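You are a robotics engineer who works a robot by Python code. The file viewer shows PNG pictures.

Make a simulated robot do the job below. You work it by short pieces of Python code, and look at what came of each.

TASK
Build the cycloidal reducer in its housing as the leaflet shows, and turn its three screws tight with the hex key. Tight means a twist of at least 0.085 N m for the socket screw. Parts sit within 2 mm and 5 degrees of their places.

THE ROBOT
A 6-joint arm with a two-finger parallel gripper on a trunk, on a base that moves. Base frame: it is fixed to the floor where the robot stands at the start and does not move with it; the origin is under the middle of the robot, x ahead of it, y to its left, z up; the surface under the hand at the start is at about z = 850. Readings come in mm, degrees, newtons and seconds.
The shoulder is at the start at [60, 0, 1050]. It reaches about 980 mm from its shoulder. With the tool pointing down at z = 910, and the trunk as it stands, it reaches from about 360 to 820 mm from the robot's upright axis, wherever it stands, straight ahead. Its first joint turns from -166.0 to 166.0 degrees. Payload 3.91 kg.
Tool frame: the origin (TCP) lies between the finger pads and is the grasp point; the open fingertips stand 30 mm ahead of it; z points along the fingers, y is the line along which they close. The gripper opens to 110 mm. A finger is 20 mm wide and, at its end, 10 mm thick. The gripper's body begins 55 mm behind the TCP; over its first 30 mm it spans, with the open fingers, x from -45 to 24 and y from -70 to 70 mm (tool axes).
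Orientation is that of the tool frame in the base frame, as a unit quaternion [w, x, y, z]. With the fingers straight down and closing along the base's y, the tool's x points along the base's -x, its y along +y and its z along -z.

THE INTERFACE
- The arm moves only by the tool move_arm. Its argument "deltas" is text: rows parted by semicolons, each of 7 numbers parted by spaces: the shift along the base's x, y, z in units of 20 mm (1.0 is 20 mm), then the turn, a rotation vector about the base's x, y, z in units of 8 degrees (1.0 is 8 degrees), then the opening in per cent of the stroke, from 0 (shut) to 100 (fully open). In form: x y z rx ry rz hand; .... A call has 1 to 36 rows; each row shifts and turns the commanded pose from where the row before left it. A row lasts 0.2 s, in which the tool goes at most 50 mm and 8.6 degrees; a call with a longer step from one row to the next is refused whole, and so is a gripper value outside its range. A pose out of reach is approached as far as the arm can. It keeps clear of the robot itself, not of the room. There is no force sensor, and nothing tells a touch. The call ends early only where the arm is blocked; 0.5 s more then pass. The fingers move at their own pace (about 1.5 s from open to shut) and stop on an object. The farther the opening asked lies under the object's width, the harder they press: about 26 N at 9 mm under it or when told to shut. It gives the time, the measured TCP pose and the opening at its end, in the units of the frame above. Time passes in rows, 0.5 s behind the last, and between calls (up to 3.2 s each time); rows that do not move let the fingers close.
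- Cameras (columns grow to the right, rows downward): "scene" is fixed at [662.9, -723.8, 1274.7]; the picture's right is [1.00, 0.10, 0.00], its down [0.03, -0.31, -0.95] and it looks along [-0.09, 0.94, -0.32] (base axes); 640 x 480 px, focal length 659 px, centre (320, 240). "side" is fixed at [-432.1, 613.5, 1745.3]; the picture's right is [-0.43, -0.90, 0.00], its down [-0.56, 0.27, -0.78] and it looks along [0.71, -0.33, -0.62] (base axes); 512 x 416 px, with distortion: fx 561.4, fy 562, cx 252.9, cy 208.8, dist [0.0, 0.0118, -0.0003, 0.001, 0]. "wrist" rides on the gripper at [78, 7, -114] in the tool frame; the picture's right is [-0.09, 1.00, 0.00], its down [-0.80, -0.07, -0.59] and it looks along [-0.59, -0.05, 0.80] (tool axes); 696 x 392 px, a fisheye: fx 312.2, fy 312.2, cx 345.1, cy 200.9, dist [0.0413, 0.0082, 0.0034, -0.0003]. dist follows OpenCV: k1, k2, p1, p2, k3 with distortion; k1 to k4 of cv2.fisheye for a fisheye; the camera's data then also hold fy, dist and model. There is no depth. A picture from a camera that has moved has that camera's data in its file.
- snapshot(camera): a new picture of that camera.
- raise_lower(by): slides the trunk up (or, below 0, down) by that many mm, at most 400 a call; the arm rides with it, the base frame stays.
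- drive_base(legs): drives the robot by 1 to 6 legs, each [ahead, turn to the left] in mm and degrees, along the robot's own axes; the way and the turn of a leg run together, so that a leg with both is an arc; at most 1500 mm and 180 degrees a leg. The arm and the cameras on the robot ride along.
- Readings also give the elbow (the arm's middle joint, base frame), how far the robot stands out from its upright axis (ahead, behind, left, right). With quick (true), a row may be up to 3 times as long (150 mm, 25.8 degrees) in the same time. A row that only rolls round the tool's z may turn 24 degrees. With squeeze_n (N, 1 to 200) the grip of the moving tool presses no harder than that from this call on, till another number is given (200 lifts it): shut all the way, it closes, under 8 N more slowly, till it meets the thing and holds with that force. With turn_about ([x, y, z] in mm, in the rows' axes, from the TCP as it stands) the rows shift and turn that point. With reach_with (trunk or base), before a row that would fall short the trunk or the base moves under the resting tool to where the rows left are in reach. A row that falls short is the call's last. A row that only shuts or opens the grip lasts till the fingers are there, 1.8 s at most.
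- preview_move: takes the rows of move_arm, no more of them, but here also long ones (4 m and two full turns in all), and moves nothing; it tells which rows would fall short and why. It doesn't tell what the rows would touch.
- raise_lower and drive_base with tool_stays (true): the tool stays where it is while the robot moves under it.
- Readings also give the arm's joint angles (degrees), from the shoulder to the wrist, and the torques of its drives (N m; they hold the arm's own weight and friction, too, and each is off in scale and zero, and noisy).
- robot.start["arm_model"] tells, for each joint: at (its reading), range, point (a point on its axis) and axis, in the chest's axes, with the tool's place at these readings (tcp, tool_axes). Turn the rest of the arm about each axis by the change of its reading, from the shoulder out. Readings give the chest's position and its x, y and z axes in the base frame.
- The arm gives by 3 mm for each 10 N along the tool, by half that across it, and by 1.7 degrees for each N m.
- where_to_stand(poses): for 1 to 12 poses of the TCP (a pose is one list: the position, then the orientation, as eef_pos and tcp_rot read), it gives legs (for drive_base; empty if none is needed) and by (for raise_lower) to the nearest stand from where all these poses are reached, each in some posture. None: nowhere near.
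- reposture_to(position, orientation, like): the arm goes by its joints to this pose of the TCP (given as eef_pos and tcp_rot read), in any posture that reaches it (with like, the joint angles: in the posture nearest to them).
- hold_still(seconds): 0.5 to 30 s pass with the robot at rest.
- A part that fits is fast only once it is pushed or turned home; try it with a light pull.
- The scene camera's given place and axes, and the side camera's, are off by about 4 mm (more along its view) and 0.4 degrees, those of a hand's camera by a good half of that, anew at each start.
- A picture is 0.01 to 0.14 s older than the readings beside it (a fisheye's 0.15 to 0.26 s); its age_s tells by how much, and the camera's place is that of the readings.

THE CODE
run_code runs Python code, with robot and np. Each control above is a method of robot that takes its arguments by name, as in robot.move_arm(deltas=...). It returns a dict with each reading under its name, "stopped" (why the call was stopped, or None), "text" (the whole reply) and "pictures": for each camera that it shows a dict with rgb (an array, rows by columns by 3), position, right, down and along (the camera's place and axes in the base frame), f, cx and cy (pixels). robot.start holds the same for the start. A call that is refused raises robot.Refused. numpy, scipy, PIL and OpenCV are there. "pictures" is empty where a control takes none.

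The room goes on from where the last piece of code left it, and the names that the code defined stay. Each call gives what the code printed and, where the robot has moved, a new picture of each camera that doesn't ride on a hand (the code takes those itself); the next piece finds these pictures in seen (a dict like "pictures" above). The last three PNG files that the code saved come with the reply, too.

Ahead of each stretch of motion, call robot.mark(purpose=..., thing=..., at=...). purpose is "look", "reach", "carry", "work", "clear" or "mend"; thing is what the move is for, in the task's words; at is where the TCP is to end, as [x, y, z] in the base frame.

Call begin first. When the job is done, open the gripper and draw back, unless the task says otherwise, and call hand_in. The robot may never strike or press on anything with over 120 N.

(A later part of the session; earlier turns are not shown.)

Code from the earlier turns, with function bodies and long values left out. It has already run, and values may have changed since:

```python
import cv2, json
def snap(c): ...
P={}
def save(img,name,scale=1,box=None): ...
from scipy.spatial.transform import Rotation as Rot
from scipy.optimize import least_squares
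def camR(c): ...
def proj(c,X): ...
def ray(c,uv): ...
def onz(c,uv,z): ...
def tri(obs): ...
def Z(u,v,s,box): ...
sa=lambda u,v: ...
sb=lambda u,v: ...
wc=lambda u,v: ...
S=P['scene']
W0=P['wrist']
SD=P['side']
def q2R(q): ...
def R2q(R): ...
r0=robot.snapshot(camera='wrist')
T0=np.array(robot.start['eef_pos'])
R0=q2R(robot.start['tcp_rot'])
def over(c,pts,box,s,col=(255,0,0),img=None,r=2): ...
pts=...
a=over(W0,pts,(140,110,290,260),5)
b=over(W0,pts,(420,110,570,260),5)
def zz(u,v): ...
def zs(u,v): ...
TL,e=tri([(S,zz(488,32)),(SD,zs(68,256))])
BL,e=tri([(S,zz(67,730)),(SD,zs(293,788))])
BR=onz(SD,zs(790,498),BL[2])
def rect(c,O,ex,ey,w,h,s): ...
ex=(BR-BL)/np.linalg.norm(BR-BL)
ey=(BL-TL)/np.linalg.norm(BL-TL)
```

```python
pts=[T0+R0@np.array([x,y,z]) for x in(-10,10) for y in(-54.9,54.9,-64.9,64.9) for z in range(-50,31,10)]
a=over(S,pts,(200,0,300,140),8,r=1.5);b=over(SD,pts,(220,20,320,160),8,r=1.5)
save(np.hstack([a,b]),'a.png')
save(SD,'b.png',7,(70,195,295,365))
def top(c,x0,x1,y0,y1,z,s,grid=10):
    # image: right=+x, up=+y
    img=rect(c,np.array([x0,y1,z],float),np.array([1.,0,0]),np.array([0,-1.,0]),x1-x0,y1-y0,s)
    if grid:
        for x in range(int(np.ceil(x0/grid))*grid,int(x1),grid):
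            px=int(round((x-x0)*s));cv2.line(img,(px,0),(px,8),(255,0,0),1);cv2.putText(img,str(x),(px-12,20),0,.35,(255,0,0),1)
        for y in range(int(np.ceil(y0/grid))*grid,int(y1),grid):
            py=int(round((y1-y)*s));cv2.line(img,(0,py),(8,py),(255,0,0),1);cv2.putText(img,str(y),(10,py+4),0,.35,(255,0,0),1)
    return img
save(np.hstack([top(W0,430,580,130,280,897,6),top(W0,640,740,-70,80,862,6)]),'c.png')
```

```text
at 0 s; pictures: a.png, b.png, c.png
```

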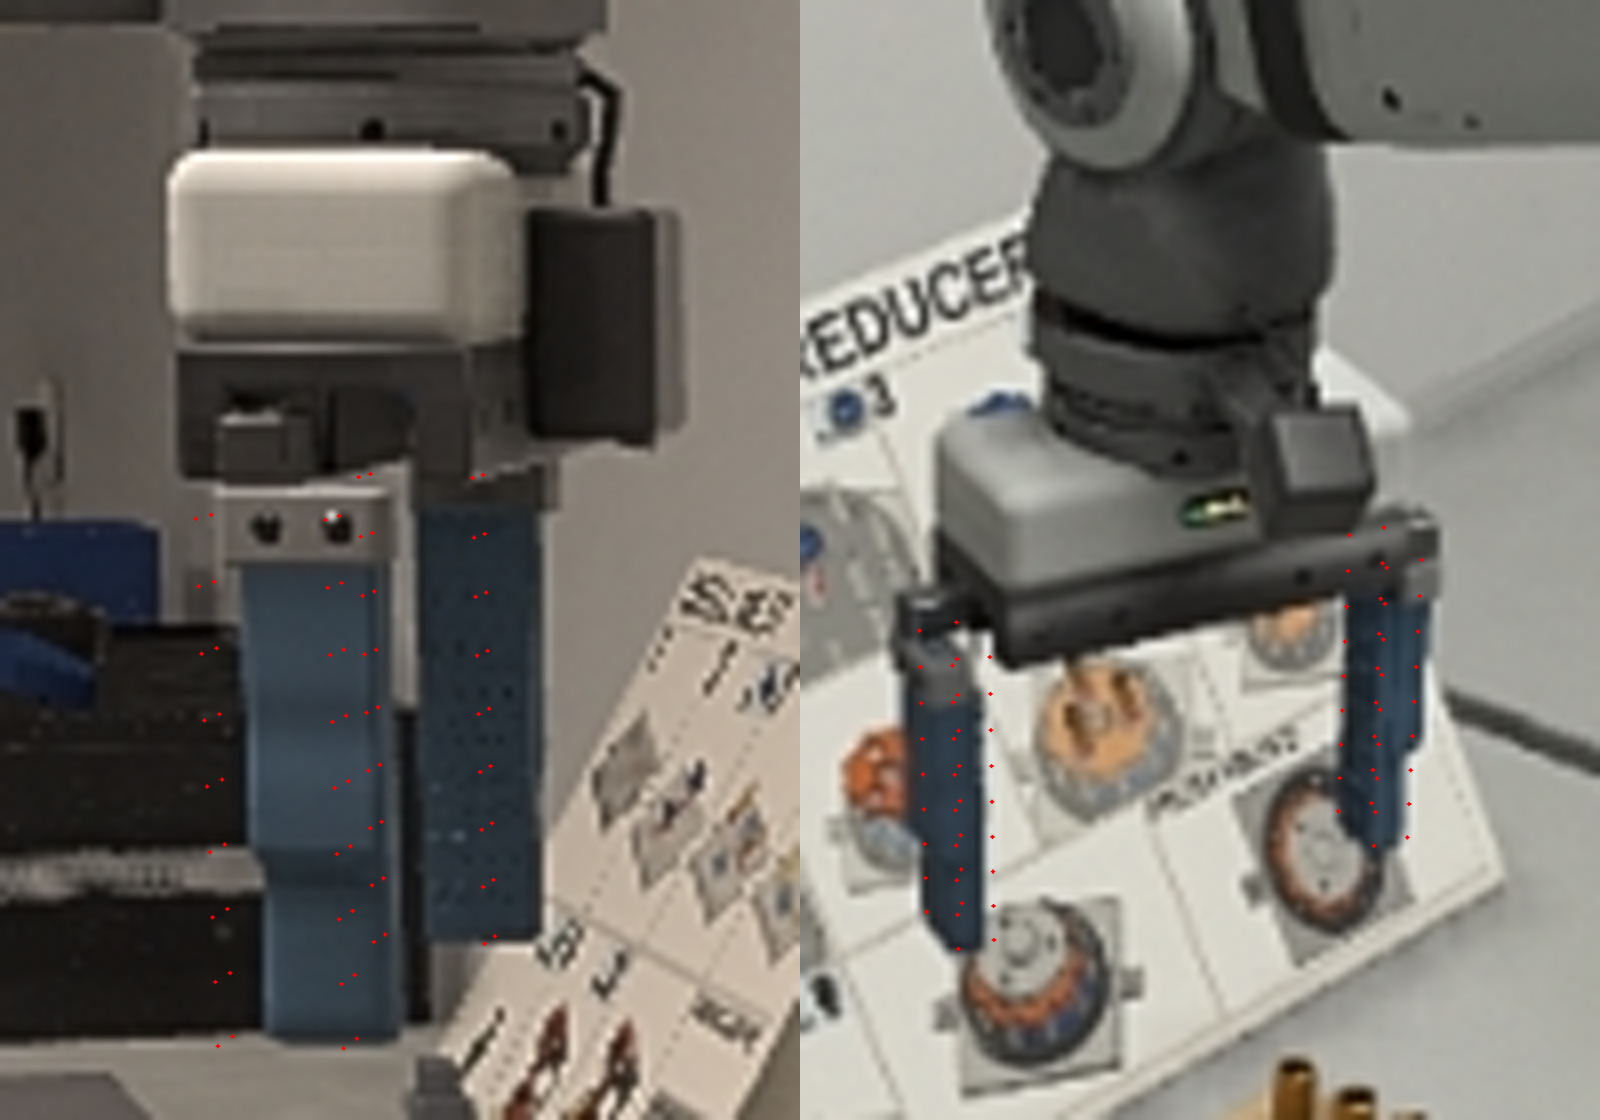

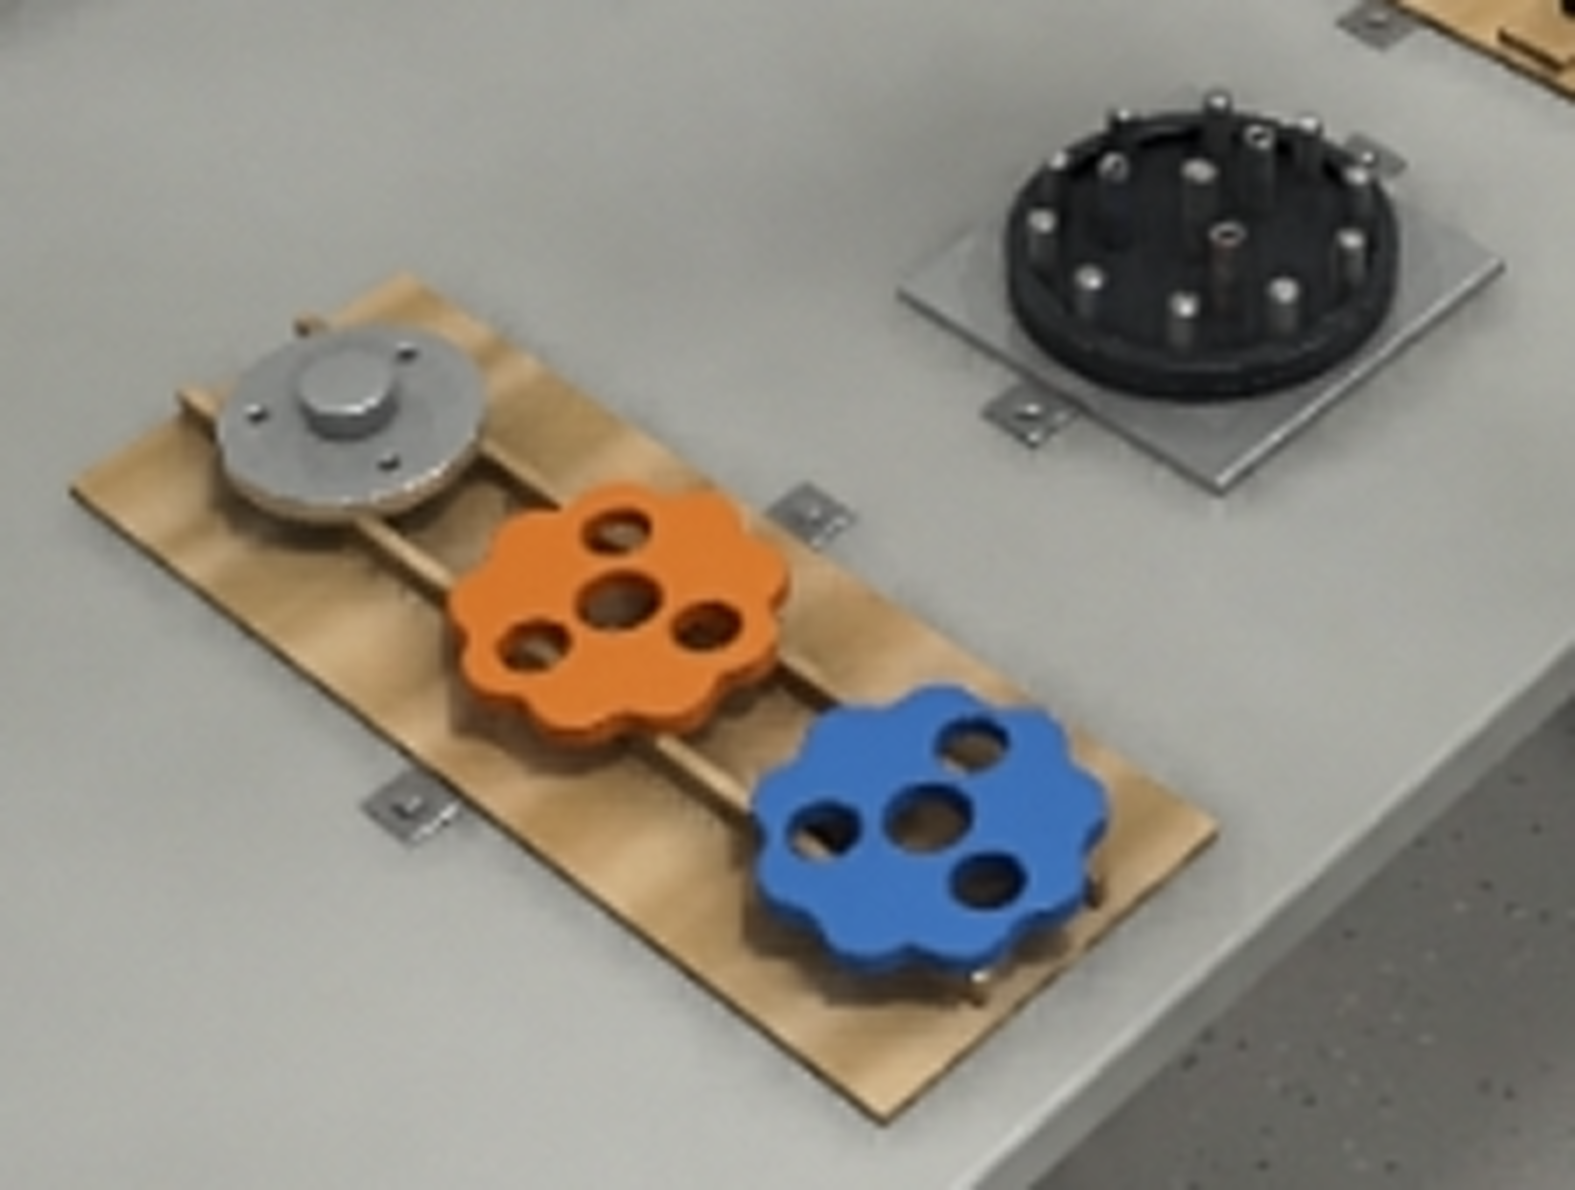

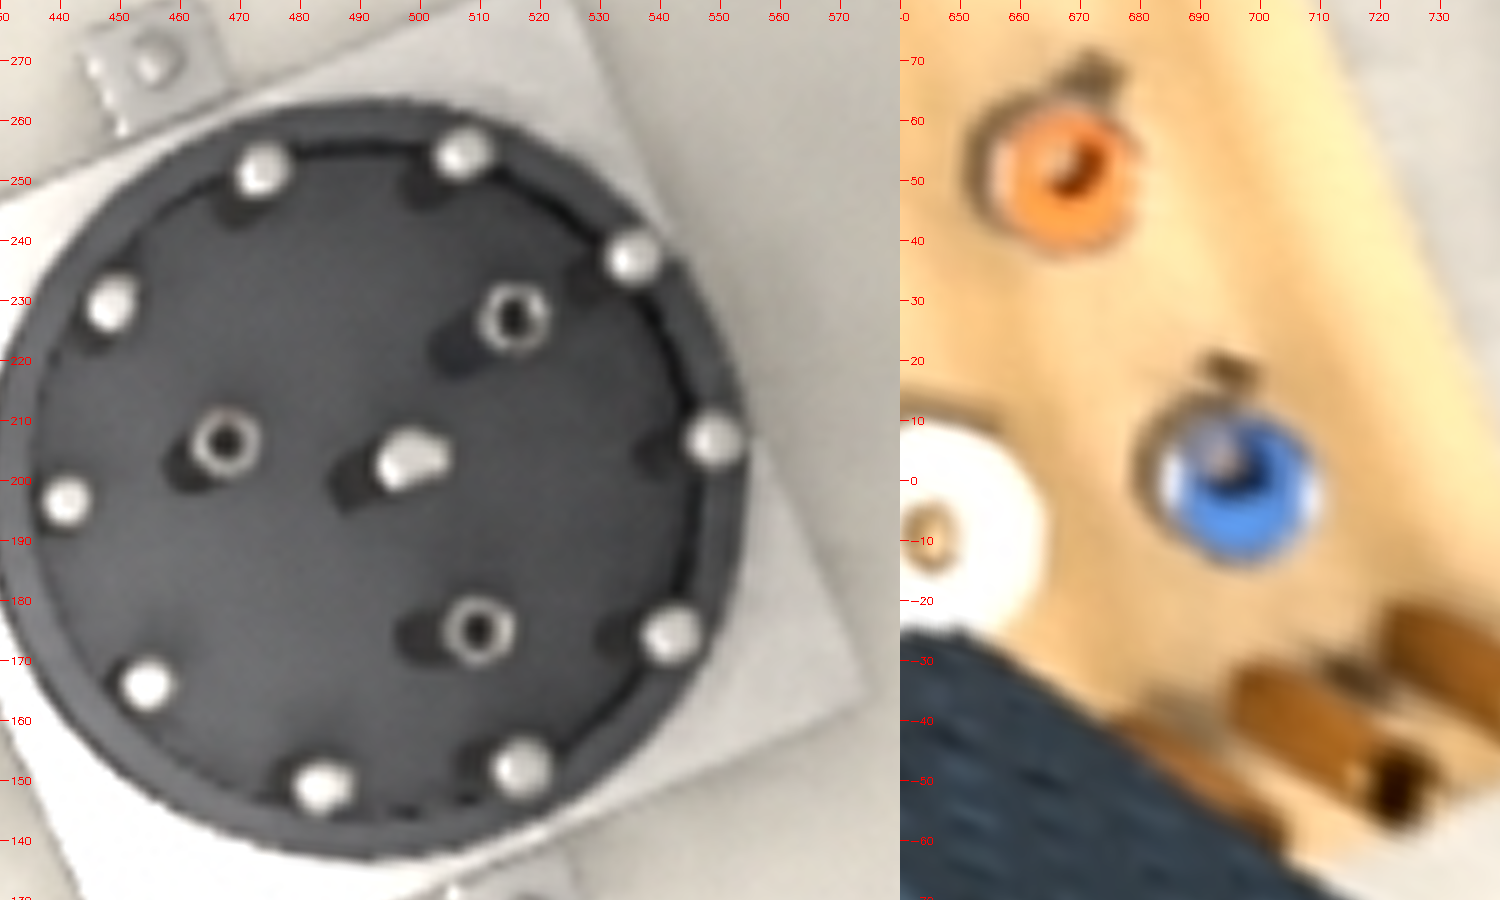

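```python
RD=np.diag([-1.,1.,-1.])
def Rz(a): return Rot.from_euler('z',a,degrees=True).as_matrix()
def Rpsi(psi): return Rz(psi)@RD
class St: pass
st=St(); st.p=np.array([477.0,154.3,1174.0]); st.R=RD.copy(); st.g=110.; st.last=robot.start
LOG=[]
def psi_of(R):
    M=R@RD.T; return np.degrees(np.arctan2(M[1,0],M[0,0]))
def report(r):
    R=q2R(r['tcp_rot']); e=Rot.from_matrix(R@st.R.T).as_rotvec(degrees=True)
    print('t',r['time_s'],'pos',r['eef_pos'],'cmd',st.p,'err',np.array(r['eef_pos'])-st.p,'rot err',e,'psi %.1f'%psi_of(R),'w',r['gripper_width'],'stopped',r['stopped'])
    print('   j',r['joint angles'],'tq',r['joint torques'],'chest',r['chest position'])
def rows_to(poses):
    rows=[];p,R=st.p.copy(),st.R.copy()
    for (p1,R1,g1) in poses:
        d=(np.asarray(p1)-p)/20; w=Rot.from_matrix(R1@R.T).as_rotvec(degrees=True)/8
        rows.append(' '.join('%.5f'%v for v in list(d)+list(w))+' %.2f'%np.clip(g1/1.1,0,100)); p,R=np.asarray(p1,float),R1
    return rows
def send(poses,verbose=True,**kw):
    r=None
    for i in range(0,len(poses),36):
        ch=poses[i:i+36]
        r=robot.move_arm(deltas='; '.join(rows_to(ch)),**kw)
        st.p,st.R,st.g=np.array(ch[-1][0],float),ch[-1][1],ch[-1][2]; st.last=r
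        LOG.append((st.p.copy(),st.R.copy(),st.g,{k:v for k,v in r.items() if k!='pictures'}))
        if r['stopped']: print('STOPPED',r['text']); break
    if verbose: report(r)
    return r
def path(wps,v=35.,w=7.8,blend=0.0,ease=True,start=None):
    """wps: (pos,R,grip[,v]); rows along the polyline, eased at both ends, corners rounded"""
    p,R,g=start if start else (st.p,st.R,st.g)
    segs=[]
    for wp in wps:
        p1=np.array(wp[0],float) if wp[0] is not None else p; R1=wp[1] if wp[1] is not None else R; g1=wp[2] if wp[2] is not None else g
        vv=wp[3] if len(wp)>3 else v
        rv=Rot.from_matrix(R1@R.T).as_rotvec(degrees=True)
        T=max(np.linalg.norm(p1-p)/vv,np.linalg.norm(rv)/w,1e-6)
        segs.append((p,R,g,p1,rv,g1,T)); p,R,g=p1,R1,g1
    Ts=np.cumsum([0]+[s[-1] for s in segs]);TT=Ts[-1]
    ramp=min(2.,TT) if ease else 0
    N=int(np.ceil(TT+ramp-1e-6)); N=max(N,1)
    tt=np.linspace(0,N,N*50+1); vel=np.minimum(1,np.minimum(tt,N-tt)/ramp) if ramp>0 else np.ones_like(tt)
    s=np.concatenate([[0],np.cumsum((vel[1:]+vel[:-1])/2)]); s=s/s[-1]*TT
    def at(t):
        i=min(max(np.searchsorted(Ts,t,side='left')-1,0),len(segs)-1); a,Ra,ga,b,rv,gb,T=segs[i]; f=np.clip((t-Ts[i])/T,0,1)
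        return a+(b-a)*f,Rot.from_rotvec(rv*f,degrees=True).as_matrix()@Ra,gb
    out=[]
    for k in range(1,N+1):
        t=s[k*50]; pp,RR,gg=at(t); b=min(blend,t,TT-t)
        if b>0: pp=np.mean([at(t+x)[0] for x in np.linspace(-b,b,9)],0)
        out.append((pp,RR,gg))
    return out
def go(wps,v=35.,w=7.8,blend=0.0,ease=True,verbose=True,**kw): return send(path(wps,v,w,blend,ease),verbose,**kw)
def grip(g,n=1,**kw): return send([(st.p,st.R,g)]*n,**kw)
V=[]
def look(tag=''):
    c=snap('wrist'); c['T']=np.array(st.last['eef_pos']); c['Rt']=q2R(st.last['tcp_rot']); c['cp']=st.p.copy(); c['cR']=st.R.copy(); c['w']=st.last['gripper_width']; c['tag']=tag; c['r']={k:v for k,v in st.last.items() if k!='pictures'}
    V.append(c); print('view',len(V)-1,tag,c['Rt'].T@(c['position']-c['T'])); return c
W0.update(T=T0,Rt=R0,cp=st.p.copy(),cR=RD.copy(),w=109.8,tag='start',r={k:v for k,v in robot.start.items() if k!='pictures'});V.append(W0)
robot.mark(purpose='reach',thing='blue cam (eccentric)',at=[697,0,888])
r=go([([672,22,990],Rpsi(-66.3),45)],v=32)
print(r['text'], list(r['pictures'].keys()))
c=look('tray high'); save(c,'a.png',2)
```

```text
t 2.9 pos [670.2, 23.0, 990.0] cmd [672.  22. 990.] err [-1.8  1.   0. ] rot err [-0.1   0.06  0.13] psi -66.2 w 45.5 stopped None
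   j [-2.2, 37.2, 0.0, 82.6, 0.0, 60.2, 68.5] tq [0.97, -19.91, 0.62, -8.3, 0.16, 0.04, 0.04] chest [-0.0, 0.7, 1049.2]
time_s: 2.9
eef_pos: [670.2, 23.0, 990.0]
tcp_rot: [0.0, 0.546, 0.838, -0.001]
gripper_width: 45.5
joint angles: [-2.2, 37.2, 0.0, 82.6, 0.0, 60.2, 68.5]
joint torques: [0.97, -19.91, 0.62, -8.3, 0.16, 0.04, 0.04]
elbow: [331.8, 12.1, 1343.1]
joints allow a turn about the tool's z of: [100.0, -240.0]
trunk travel left (down, up): [-475.0, 135.0]
robot x, y, heading: [-2.5, 0.5, -0.1]
stands out: [732.0, 260.0, 263.0, 263.0]
chest position: [-0.0, 0.7, 1049.2]
chest axes: [[1.0, 0.0, -0.0002], [0.0, 1.0, -0.0002], [0.0002, 0.0002, 1.0]] []
view 1 tray high [  78.56    6.79 -113.4 ]
at 3 s; pictures: scene, side, a.png
```

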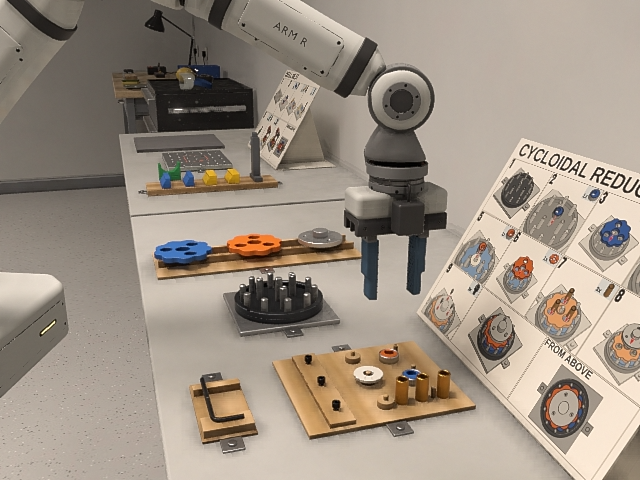

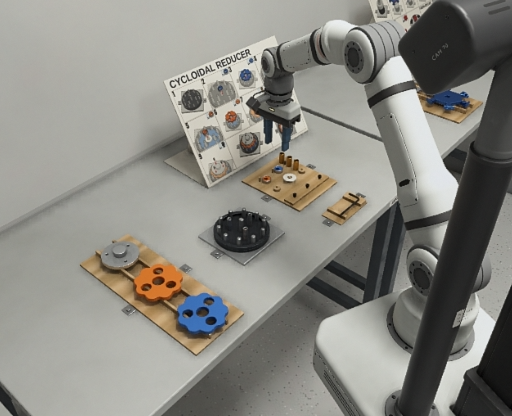

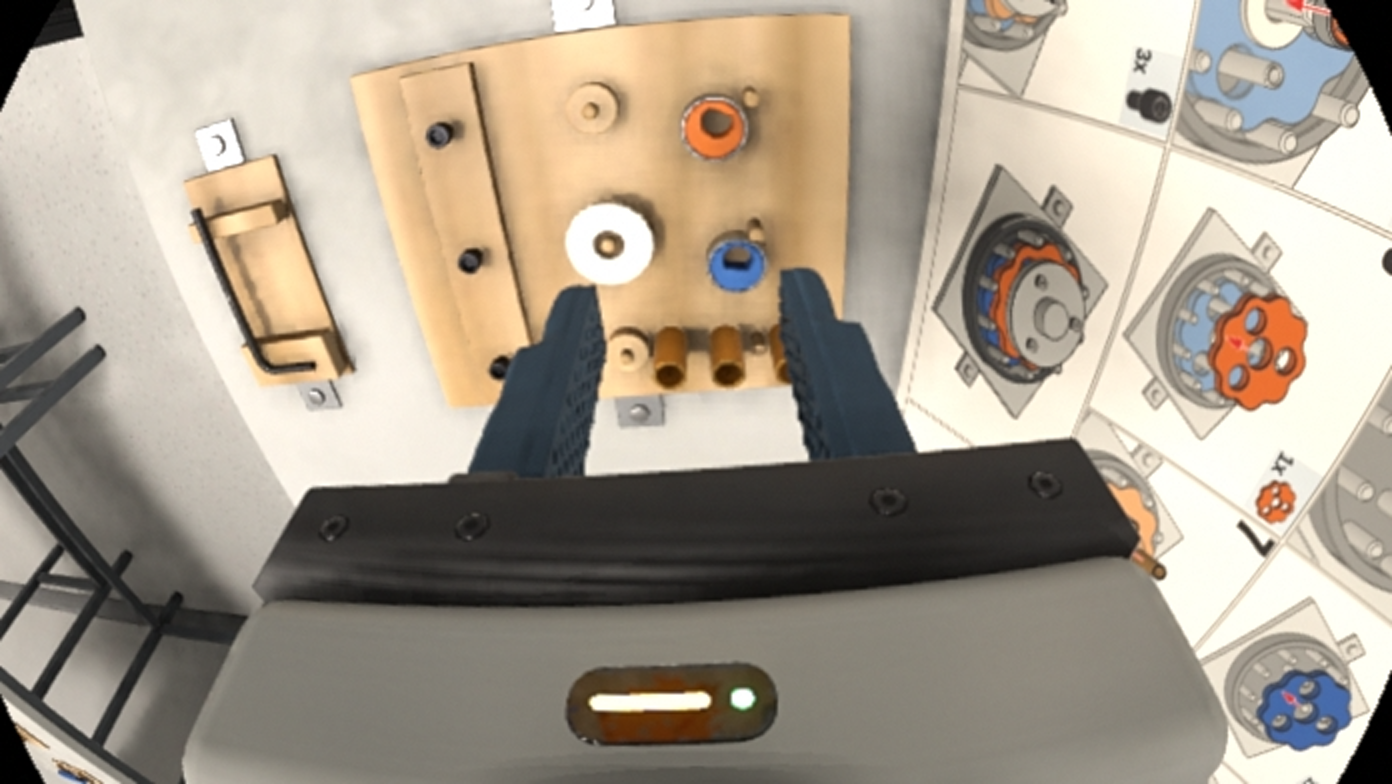

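```python
c=V[1]
print({k:v for k,v in c.items() if k not in('rgb','r')})
save(top(c,630,750,-70,85,863,8),'a.png')
save(rect(c,TL,ex,ey,416,300,3.5),'b.png')
save(c,'c.png',8,(270,20,410,210))
```

```text
{'position': array([ 644.8,   97.8, 1103.3]), 'right': array([ 0.95,  0.32, -0.  ]), 'down': array([ 0.26, -0.76,  0.59]), 'along': array([ 0.19, -0.56, -0.8 ]), 'f': 312.2, 'cx': 345.1, 'cy': 200.9, 'fy': 312.2, 'dist': array([ 0.04,  0.01,  0.  , -0.  ]), 'model': 'fisheye', 'age_s': 0.22, 'T': array([670.2,  23. , 990. ]), 'Rt': array([[-0.4 ,  0.91, -0.  ],
       [ 0.91,  0.4 , -0.  ],
       [-0.  , -0.  , -1.  ]]), 'cp': array([672.,  22., 990.]), 'cR': array([[-0.4 ,  0.92,  0.  ],
       [ 0.92,  0.4 ,  0.  ],
       [ 0.  ,  0.  , -1.  ]]), 'w': 45.5, 'tag': 'tray high'}
at 3 s; pictures: a.png, b.png, c.png
```

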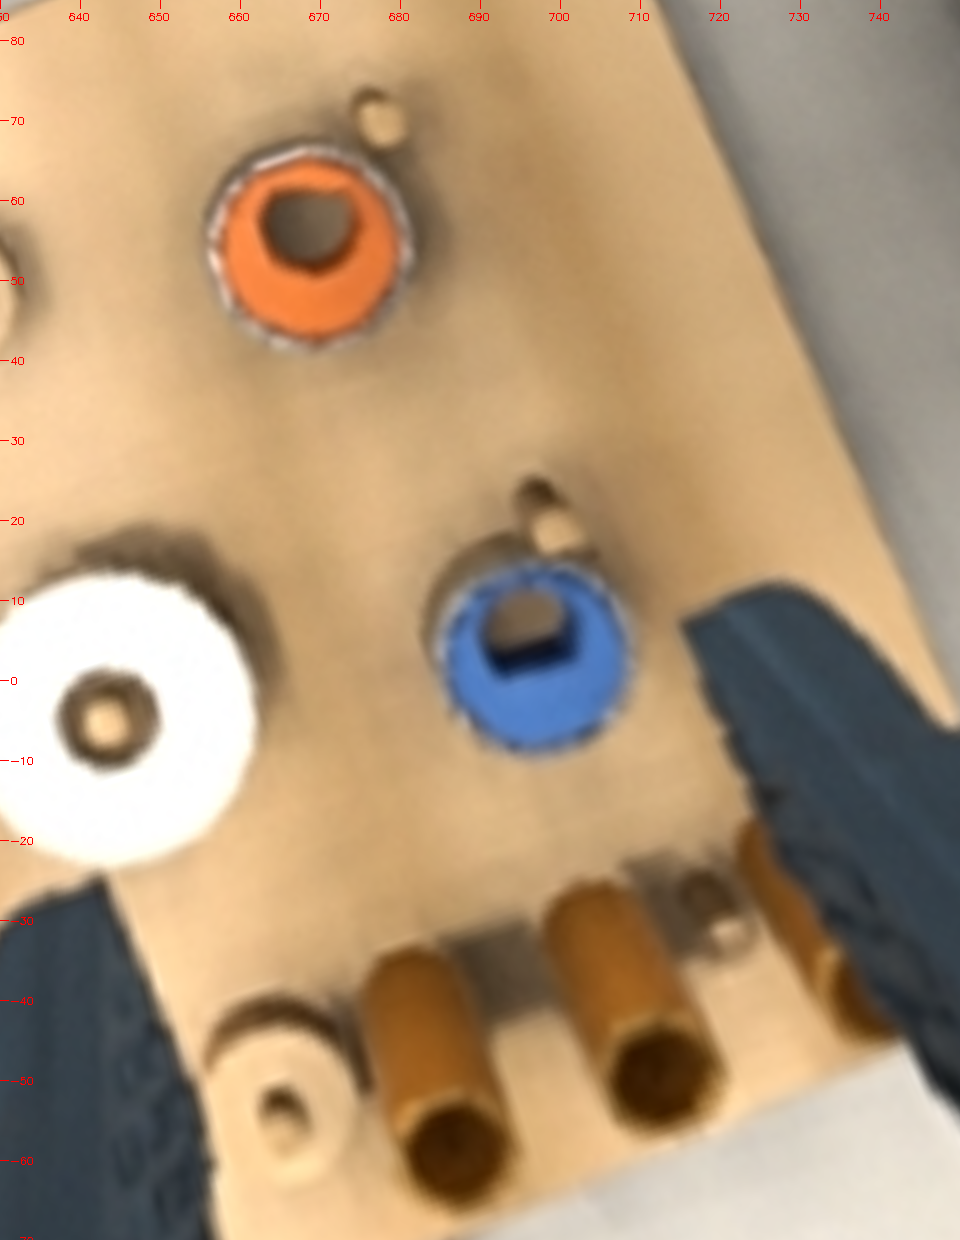

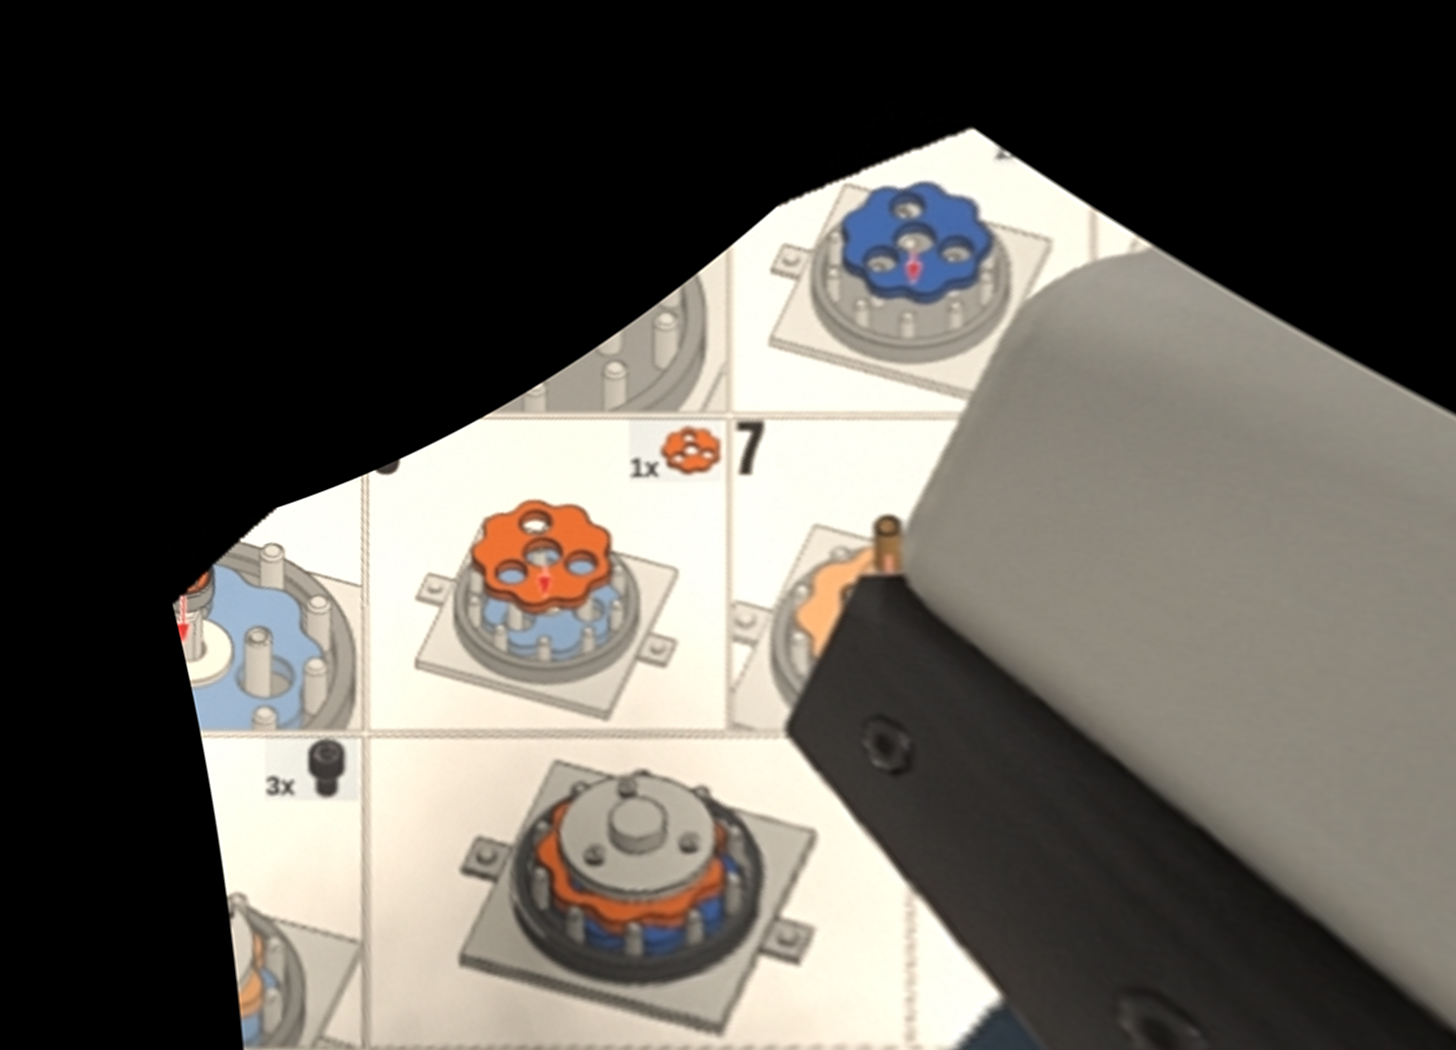

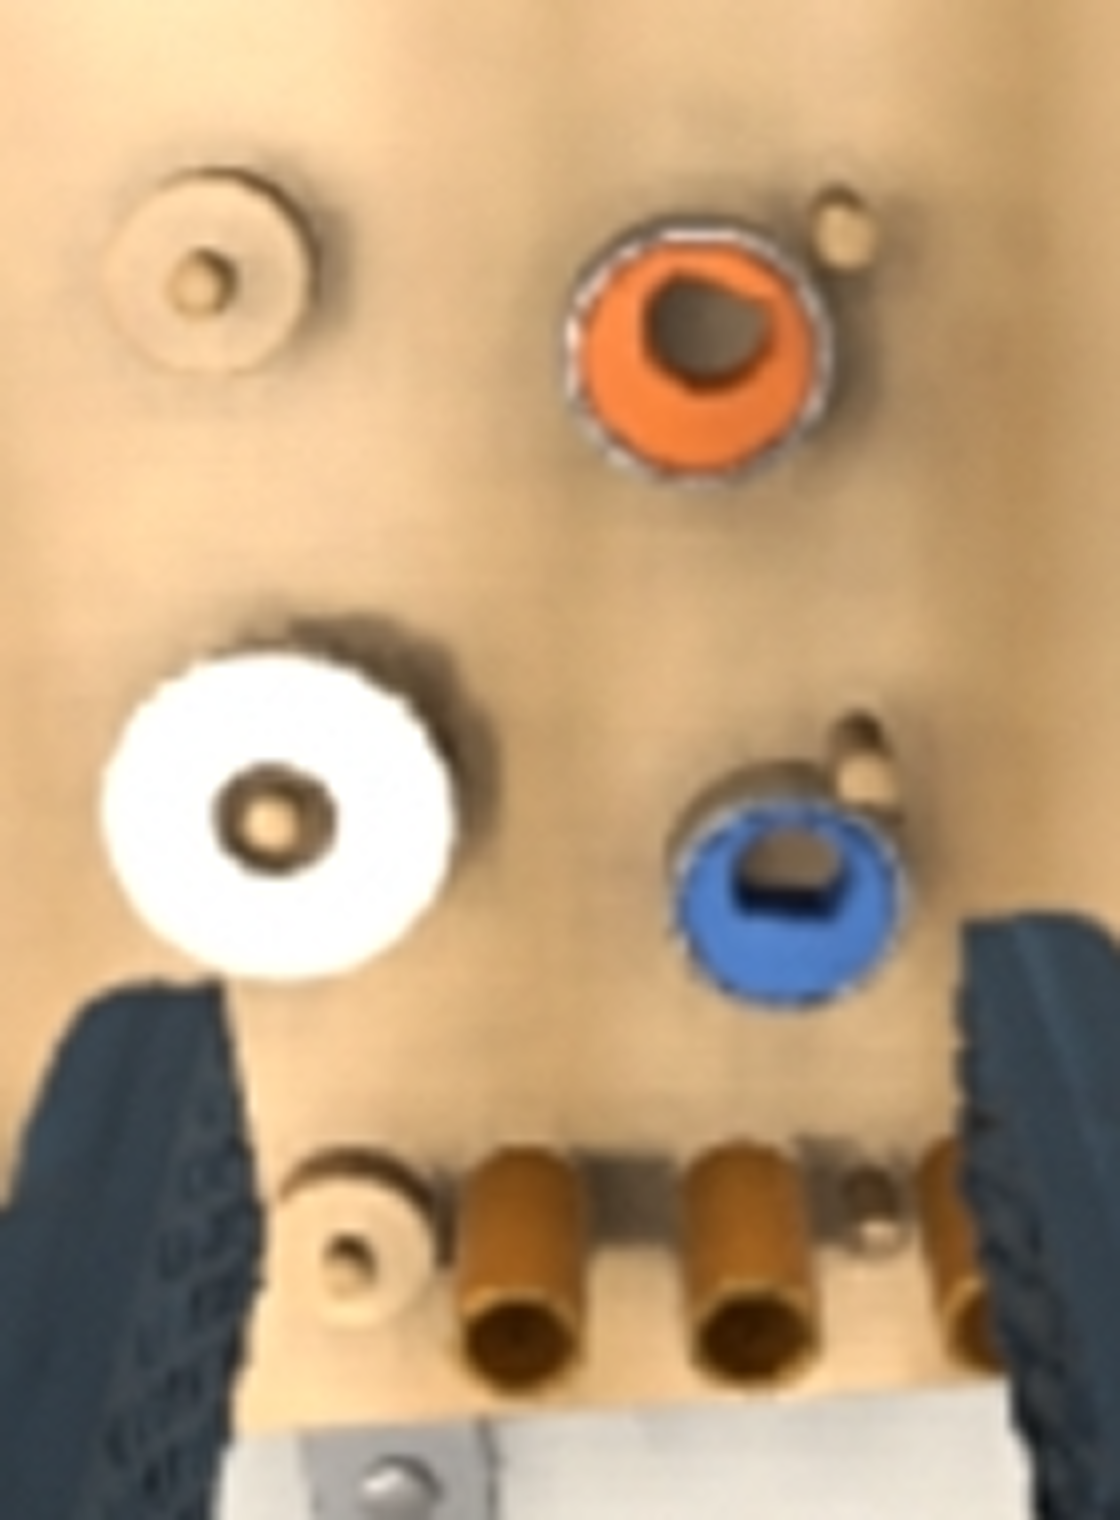

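```python
r=go([([699.5,-1,912],Rpsi(-73),38)],v=25)
c=look('blue cam low'); save(c,'a.png',2)
save(top(c,630,750,-60,70,863,8),'b.png')
```

```text
t 4.6 pos [698.0, 0.8, 911.7] cmd [699.5  -1.  912. ] err [-1.5  1.8 -0.3] rot err [ 0.14  0.18 -0.17] psi -73.2 w 38.4 stopped None
   j [0.0, 46.2, 0.0, 79.1, 0.0, 54.8, 73.1] tq [0.09, -21.81, 0.82, -8.0, 0.09, 0.04, 0.01] chest [-0.1, 0.5, 1049.1]
view 2 blue cam low [  78.51    5.61 -114.16]
at 5 s; pictures: scene, side, a.png, b.png
```

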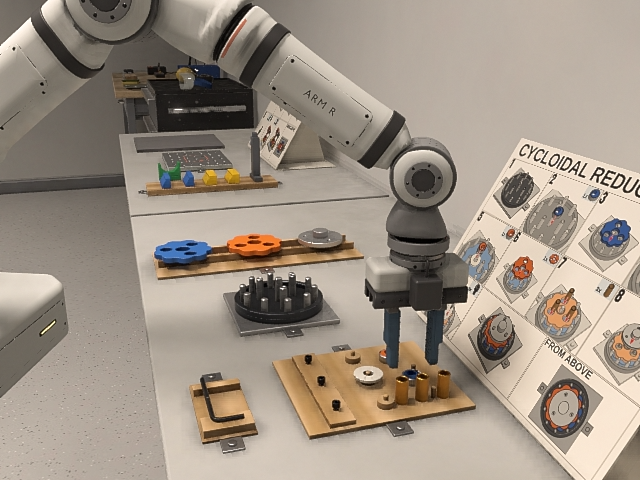

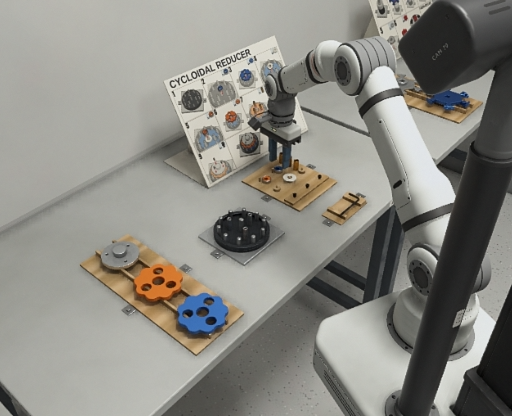

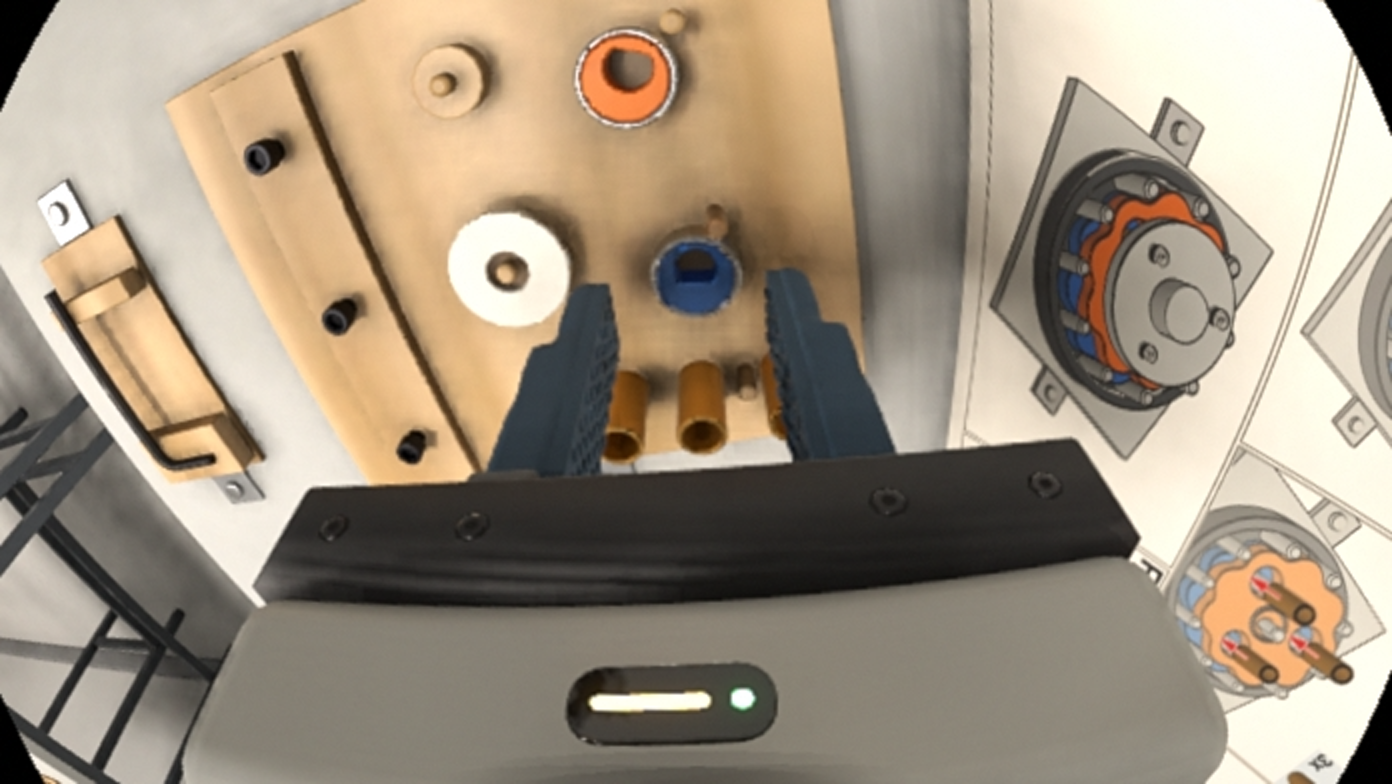

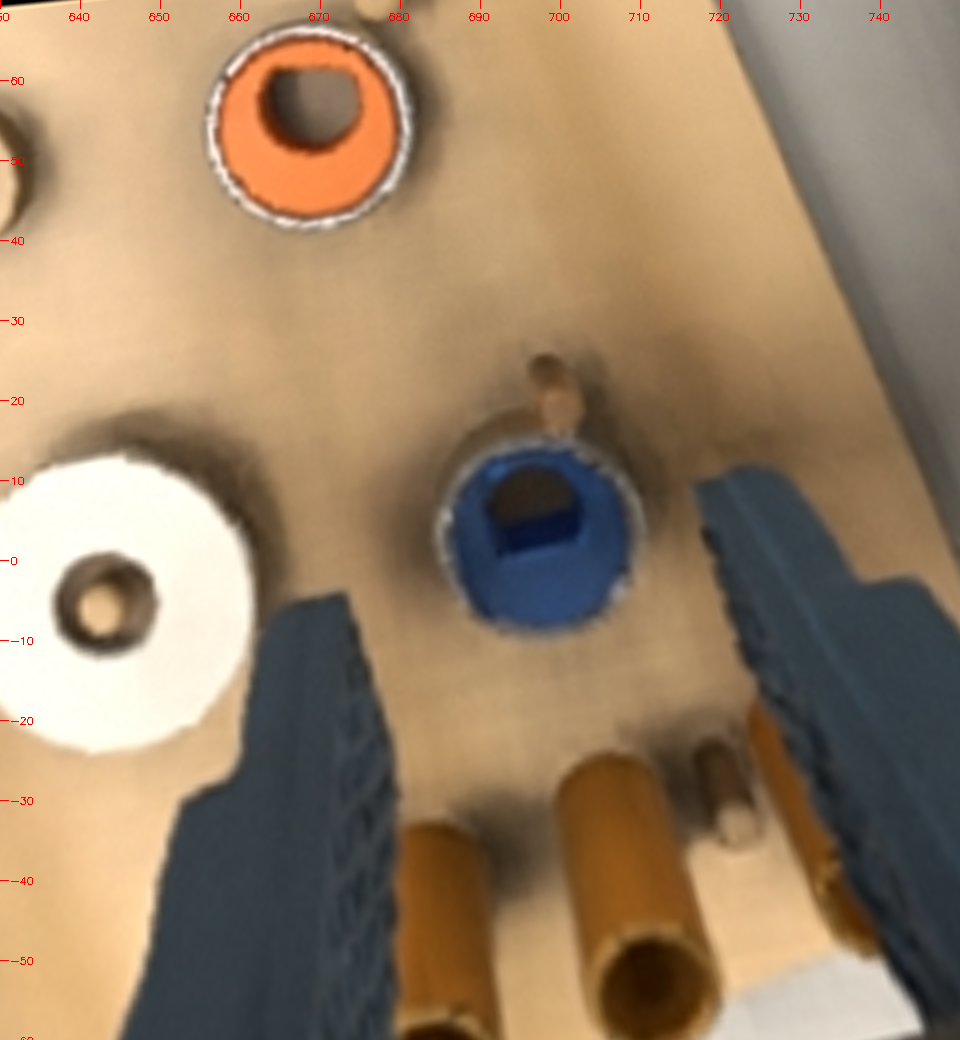

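```python
np.set_printoptions(precision=3,suppress=True,linewidth=170)
from scipy.ndimage import map_coordinates, gaussian_filter
AM=robot.start['arm_model']
def fk(r):
    q=np.array(r['joint angles'])-np.array(AM['at']); Rr=np.eye(3);t=np.zeros(3)
    for i in range(7):
        a=np.array(AM['axis'][i]);
        if not a.any(): continue
        Ri=Rot.from_rotvec(a/np.linalg.norm(a)*q[i],degrees=True).as_matrix();p=np.array(AM['point'][i])
        t=t+Rr@(p-Ri@p);Rr=Rr@Ri
    return Rr@np.array(AM['tcp'])+t+np.array(r['chest position']),Rr@np.array(AM['tool_axes']).T
for c in V:
    pf,Rf=fk(c['r'])
    print('cam in cmd',c['cR'].T@(c['position']-c['cp']),'in read',c['Rt'].T@(c['position']-c['T']),'in fk',Rf.T@(c['position']-pf), pf-c['cp'])
    for RR in (c['cR'],c['Rt'],Rf): print('   ',Rot.from_matrix(camR(c)@RR).as_rotvec(degrees=True))
def samp(c,X,ch=None):
    uv=proj(c,X); im=c['rgb'].astype(float)
    return np.stack([map_coordinates(im[...,k],[uv[:,1],uv[:,0]],order=3,mode='nearest') for k in range(3)],1)
def fitcirc(c,C,r,wv=(1,1,1),sign=0,sr=2.,ang=(0,360),n=72,it=3,fixr=False,N=None,ret=False):
    """edge fit of a circle; wv colour weights; sign>0: value falls outward"""
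    C=np.array(C,float); 
    if N is None: e1,e2=np.array([1.,0,0]),np.array([0,1.,0])
    else: e1,e2=N
    angs=np.concatenate([np.radians(np.linspace(a0,a1,max(3,int(n*(a1-a0)/360)),endpoint=False)) for a0,a1 in np.reshape(ang,(-1,2))])
    for k in range(it):
        ds=np.linspace(-sr,sr,41); U=np.cos(angs)[:,None]*e1+np.sin(angs)[:,None]*e2
        X=C+(r+ds)[None,:,None]*U[:,None,:]
        val=(samp(c,X.reshape(-1,3))@np.array(wv,float)).reshape(len(angs),-1)
        g=-np.gradient(val,axis=1); g=np.abs(g) if sign==0 else g*sign
        g=np.maximum(g-0.6*g.max(1,keepdims=True),0)
        d=(g*ds).sum(1)/np.maximum(g.sum(1),1e-9)
        pts=np.stack([np.cos(angs),np.sin(angs)],1)*(r+d)[:,None]
        f=lambda x:np.hypot(*(pts-x[:2]).T)-(r if fixr else x[2])
        s=least_squares(f,[0,0,r],loss='soft_l1',f_scale=.15)
        E=C+pts[:,:1]*e1+pts[:,1:]*e2
        C=C+s.x[0]*e1+s.x[1]*e2; r=r if fixr else s.x[2]; sr=max(sr*.7,min(sr,1.2))
    if ret: return C,r,np.std(s.fun),E
    return C,r,np.std(s.fun)
for i,c in enumerate(V):
    dy=-4 if i==0 else 0
    print(i,'orange',fitcirc(c,[668.5,54+dy,863],11,(1,0,-1),1))
    print(i,'blue',fitcirc(c,[697,2.5+dy,863],11.5,(-1,0,1),1))
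    print(i,'white',fitcirc(c,[644,-5+dy,864],18.5,(0,0,1),1,ang=(-40,190) if i==0 else (0,360)))
    print(i,'whitehole',fitcirc(c,[644,-5+dy,864],6.3,(0,0,1),-1))
    print(i,'ped',fitcirc(c,[623.5,47+dy,860],9,(0,0,1),0))
```

```text
cam in cmd [  79.1    7.3 -114.3] in read [  79.543    7.413 -113.856] in fk [  79.188    6.66  -114.976] [ 0.118  0.635 -0.655]
    [ 27.594  30.145 -91.547]
    [ 27.796  30.106 -91.456]
    [ 27.583  30.132 -91.55 ]
cam in cmd [  80.34     5.562 -113.3  ] in read [  78.562    6.793 -113.397] in fk [  78.069    5.353 -114.143] [-0.692  2.154 -0.83 ]
    [ 27.562  30.152 -91.487]
    [ 27.558  30.07  -91.651]
    [ 27.545  30.153 -91.486]
cam in cmd [  80.288    5.201 -114.1  ] in read [  78.512    5.609 -114.162] in fk [  78.549    5.728 -115.067] [-1.316  1.468 -0.987]
    [ 27.418  30.298 -91.591]
    [ 27.704  30.279 -91.446]
    [ 27.517  30.217 -91.521]
0 orange (array([667.597,  50.422, 863.   ]), np.float64(10.854104435843167), np.float64(0.09397383755517771))
0 blue (array([696.412,  -0.738, 863.   ]), np.float64(11.739687899879087), np.float64(0.12545625601770535))
0 white (array([643.786,  -8.953, 864.   ]), np.float64(19.097711605788454), np.float64(0.18789479377575846))
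0 whitehole (array([643.893,  -8.724, 864.   ]), np.float64(5.542085009741247), np.float64(0.2814085860709523))
0 ped (array([620.526,  43.612, 860.   ]), np.float64(8.38423358862727), np.float64(0.4375348173168582))
1 orange (array([668.592,  54.014, 863.   ]), np.float64(10.900922911620034), np.float64(0.11246763513964818))
1 blue (array([696.985,   2.868, 863.   ]), np.float64(11.469910928440436), np.float64(0.1139440687819476))
1 white (array([643.664,  -4.453, 864.   ]), np.float64(18.116585581610728), np.float64(0.17474263565764966))
1 whitehole (array([643.527,  -4.404, 864.   ]), np.float64(6.330618392902554), np.float64(0.1411863754393475))
1 ped (array([622.049,  46.967, 860.   ]), np.float64(9.45288300588214), np.float64(0.261049892552532))
2 orange (array([668.423,  54.17 , 863.   ]), np.float64(11.112770539485537), np.float64(0.08793305687899966))
2 blue (array([697.338,   2.433, 863.   ]), np.float64(11.45649745816656), np.float64(0.25245910563438695))
2 white (array([643.468,  -5.005, 864.   ]), np.float64(18.24308602853592), np.float64(0.18875864071254553))
2 whitehole (array([643.381,  -4.988, 864.   ]), np.float64(6.459791447016733), np.float64(0.10129688992809138))
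2 ped (array([621.407,  46.447, 860.   ]), np.float64(9.602174933348058), np.float64(0.20932386807699815))
at 5 s; pictures: none, as the robot has not moved
```

```python
def crop(c,box,s,gam=1.0,grid=5):
    img=c['rgb'][box[1]:box[3],box[0]:box[2]]
    img=cv2.resize(img,None,fx=s,fy=s,interpolation=cv2.INTER_CUBIC)
    if gam!=1: img=(255*(img/255.)**gam).astype(np.uint8)
    img=img.copy()
    if grid:
        for x in range(int(np.ceil(box[0]/grid))*grid,box[2],grid):
            px=int(round((x-box[0]+.5)*s-.5));cv2.line(img,(px,0),(px,6),(255,0,0),1)
            if x%(2*grid)==0: cv2.putText(img,str(x),(px-12,18),0,.35,(255,0,0),1)
        for y in range(int(np.ceil(box[1]/grid))*grid,box[3],grid):
            py=int(round((y-box[1]+.5)*s-.5));cv2.line(img,(0,py),(6,py),(255,0,0),1)
            if y%(2*grid)==0: cv2.putText(img,str(y),(8,py+4),0,.35,(255,0,0),1)
    return img
boxes=[(0,(215,140,265,195)),(1,(270,135,320,190)),(2,(275,135,325,190)),(0,(435,122,485,177)),(1,(378,125,428,180)),(2,(372,125,422,180))]
ims=[crop(V[i],b,10,.6) for i,b in boxes]
save(np.vstack([np.hstack(ims[:3]),np.hstack(ims[3:])]),'a.png')
```

```text
at 5 s; pictures: a.png
```

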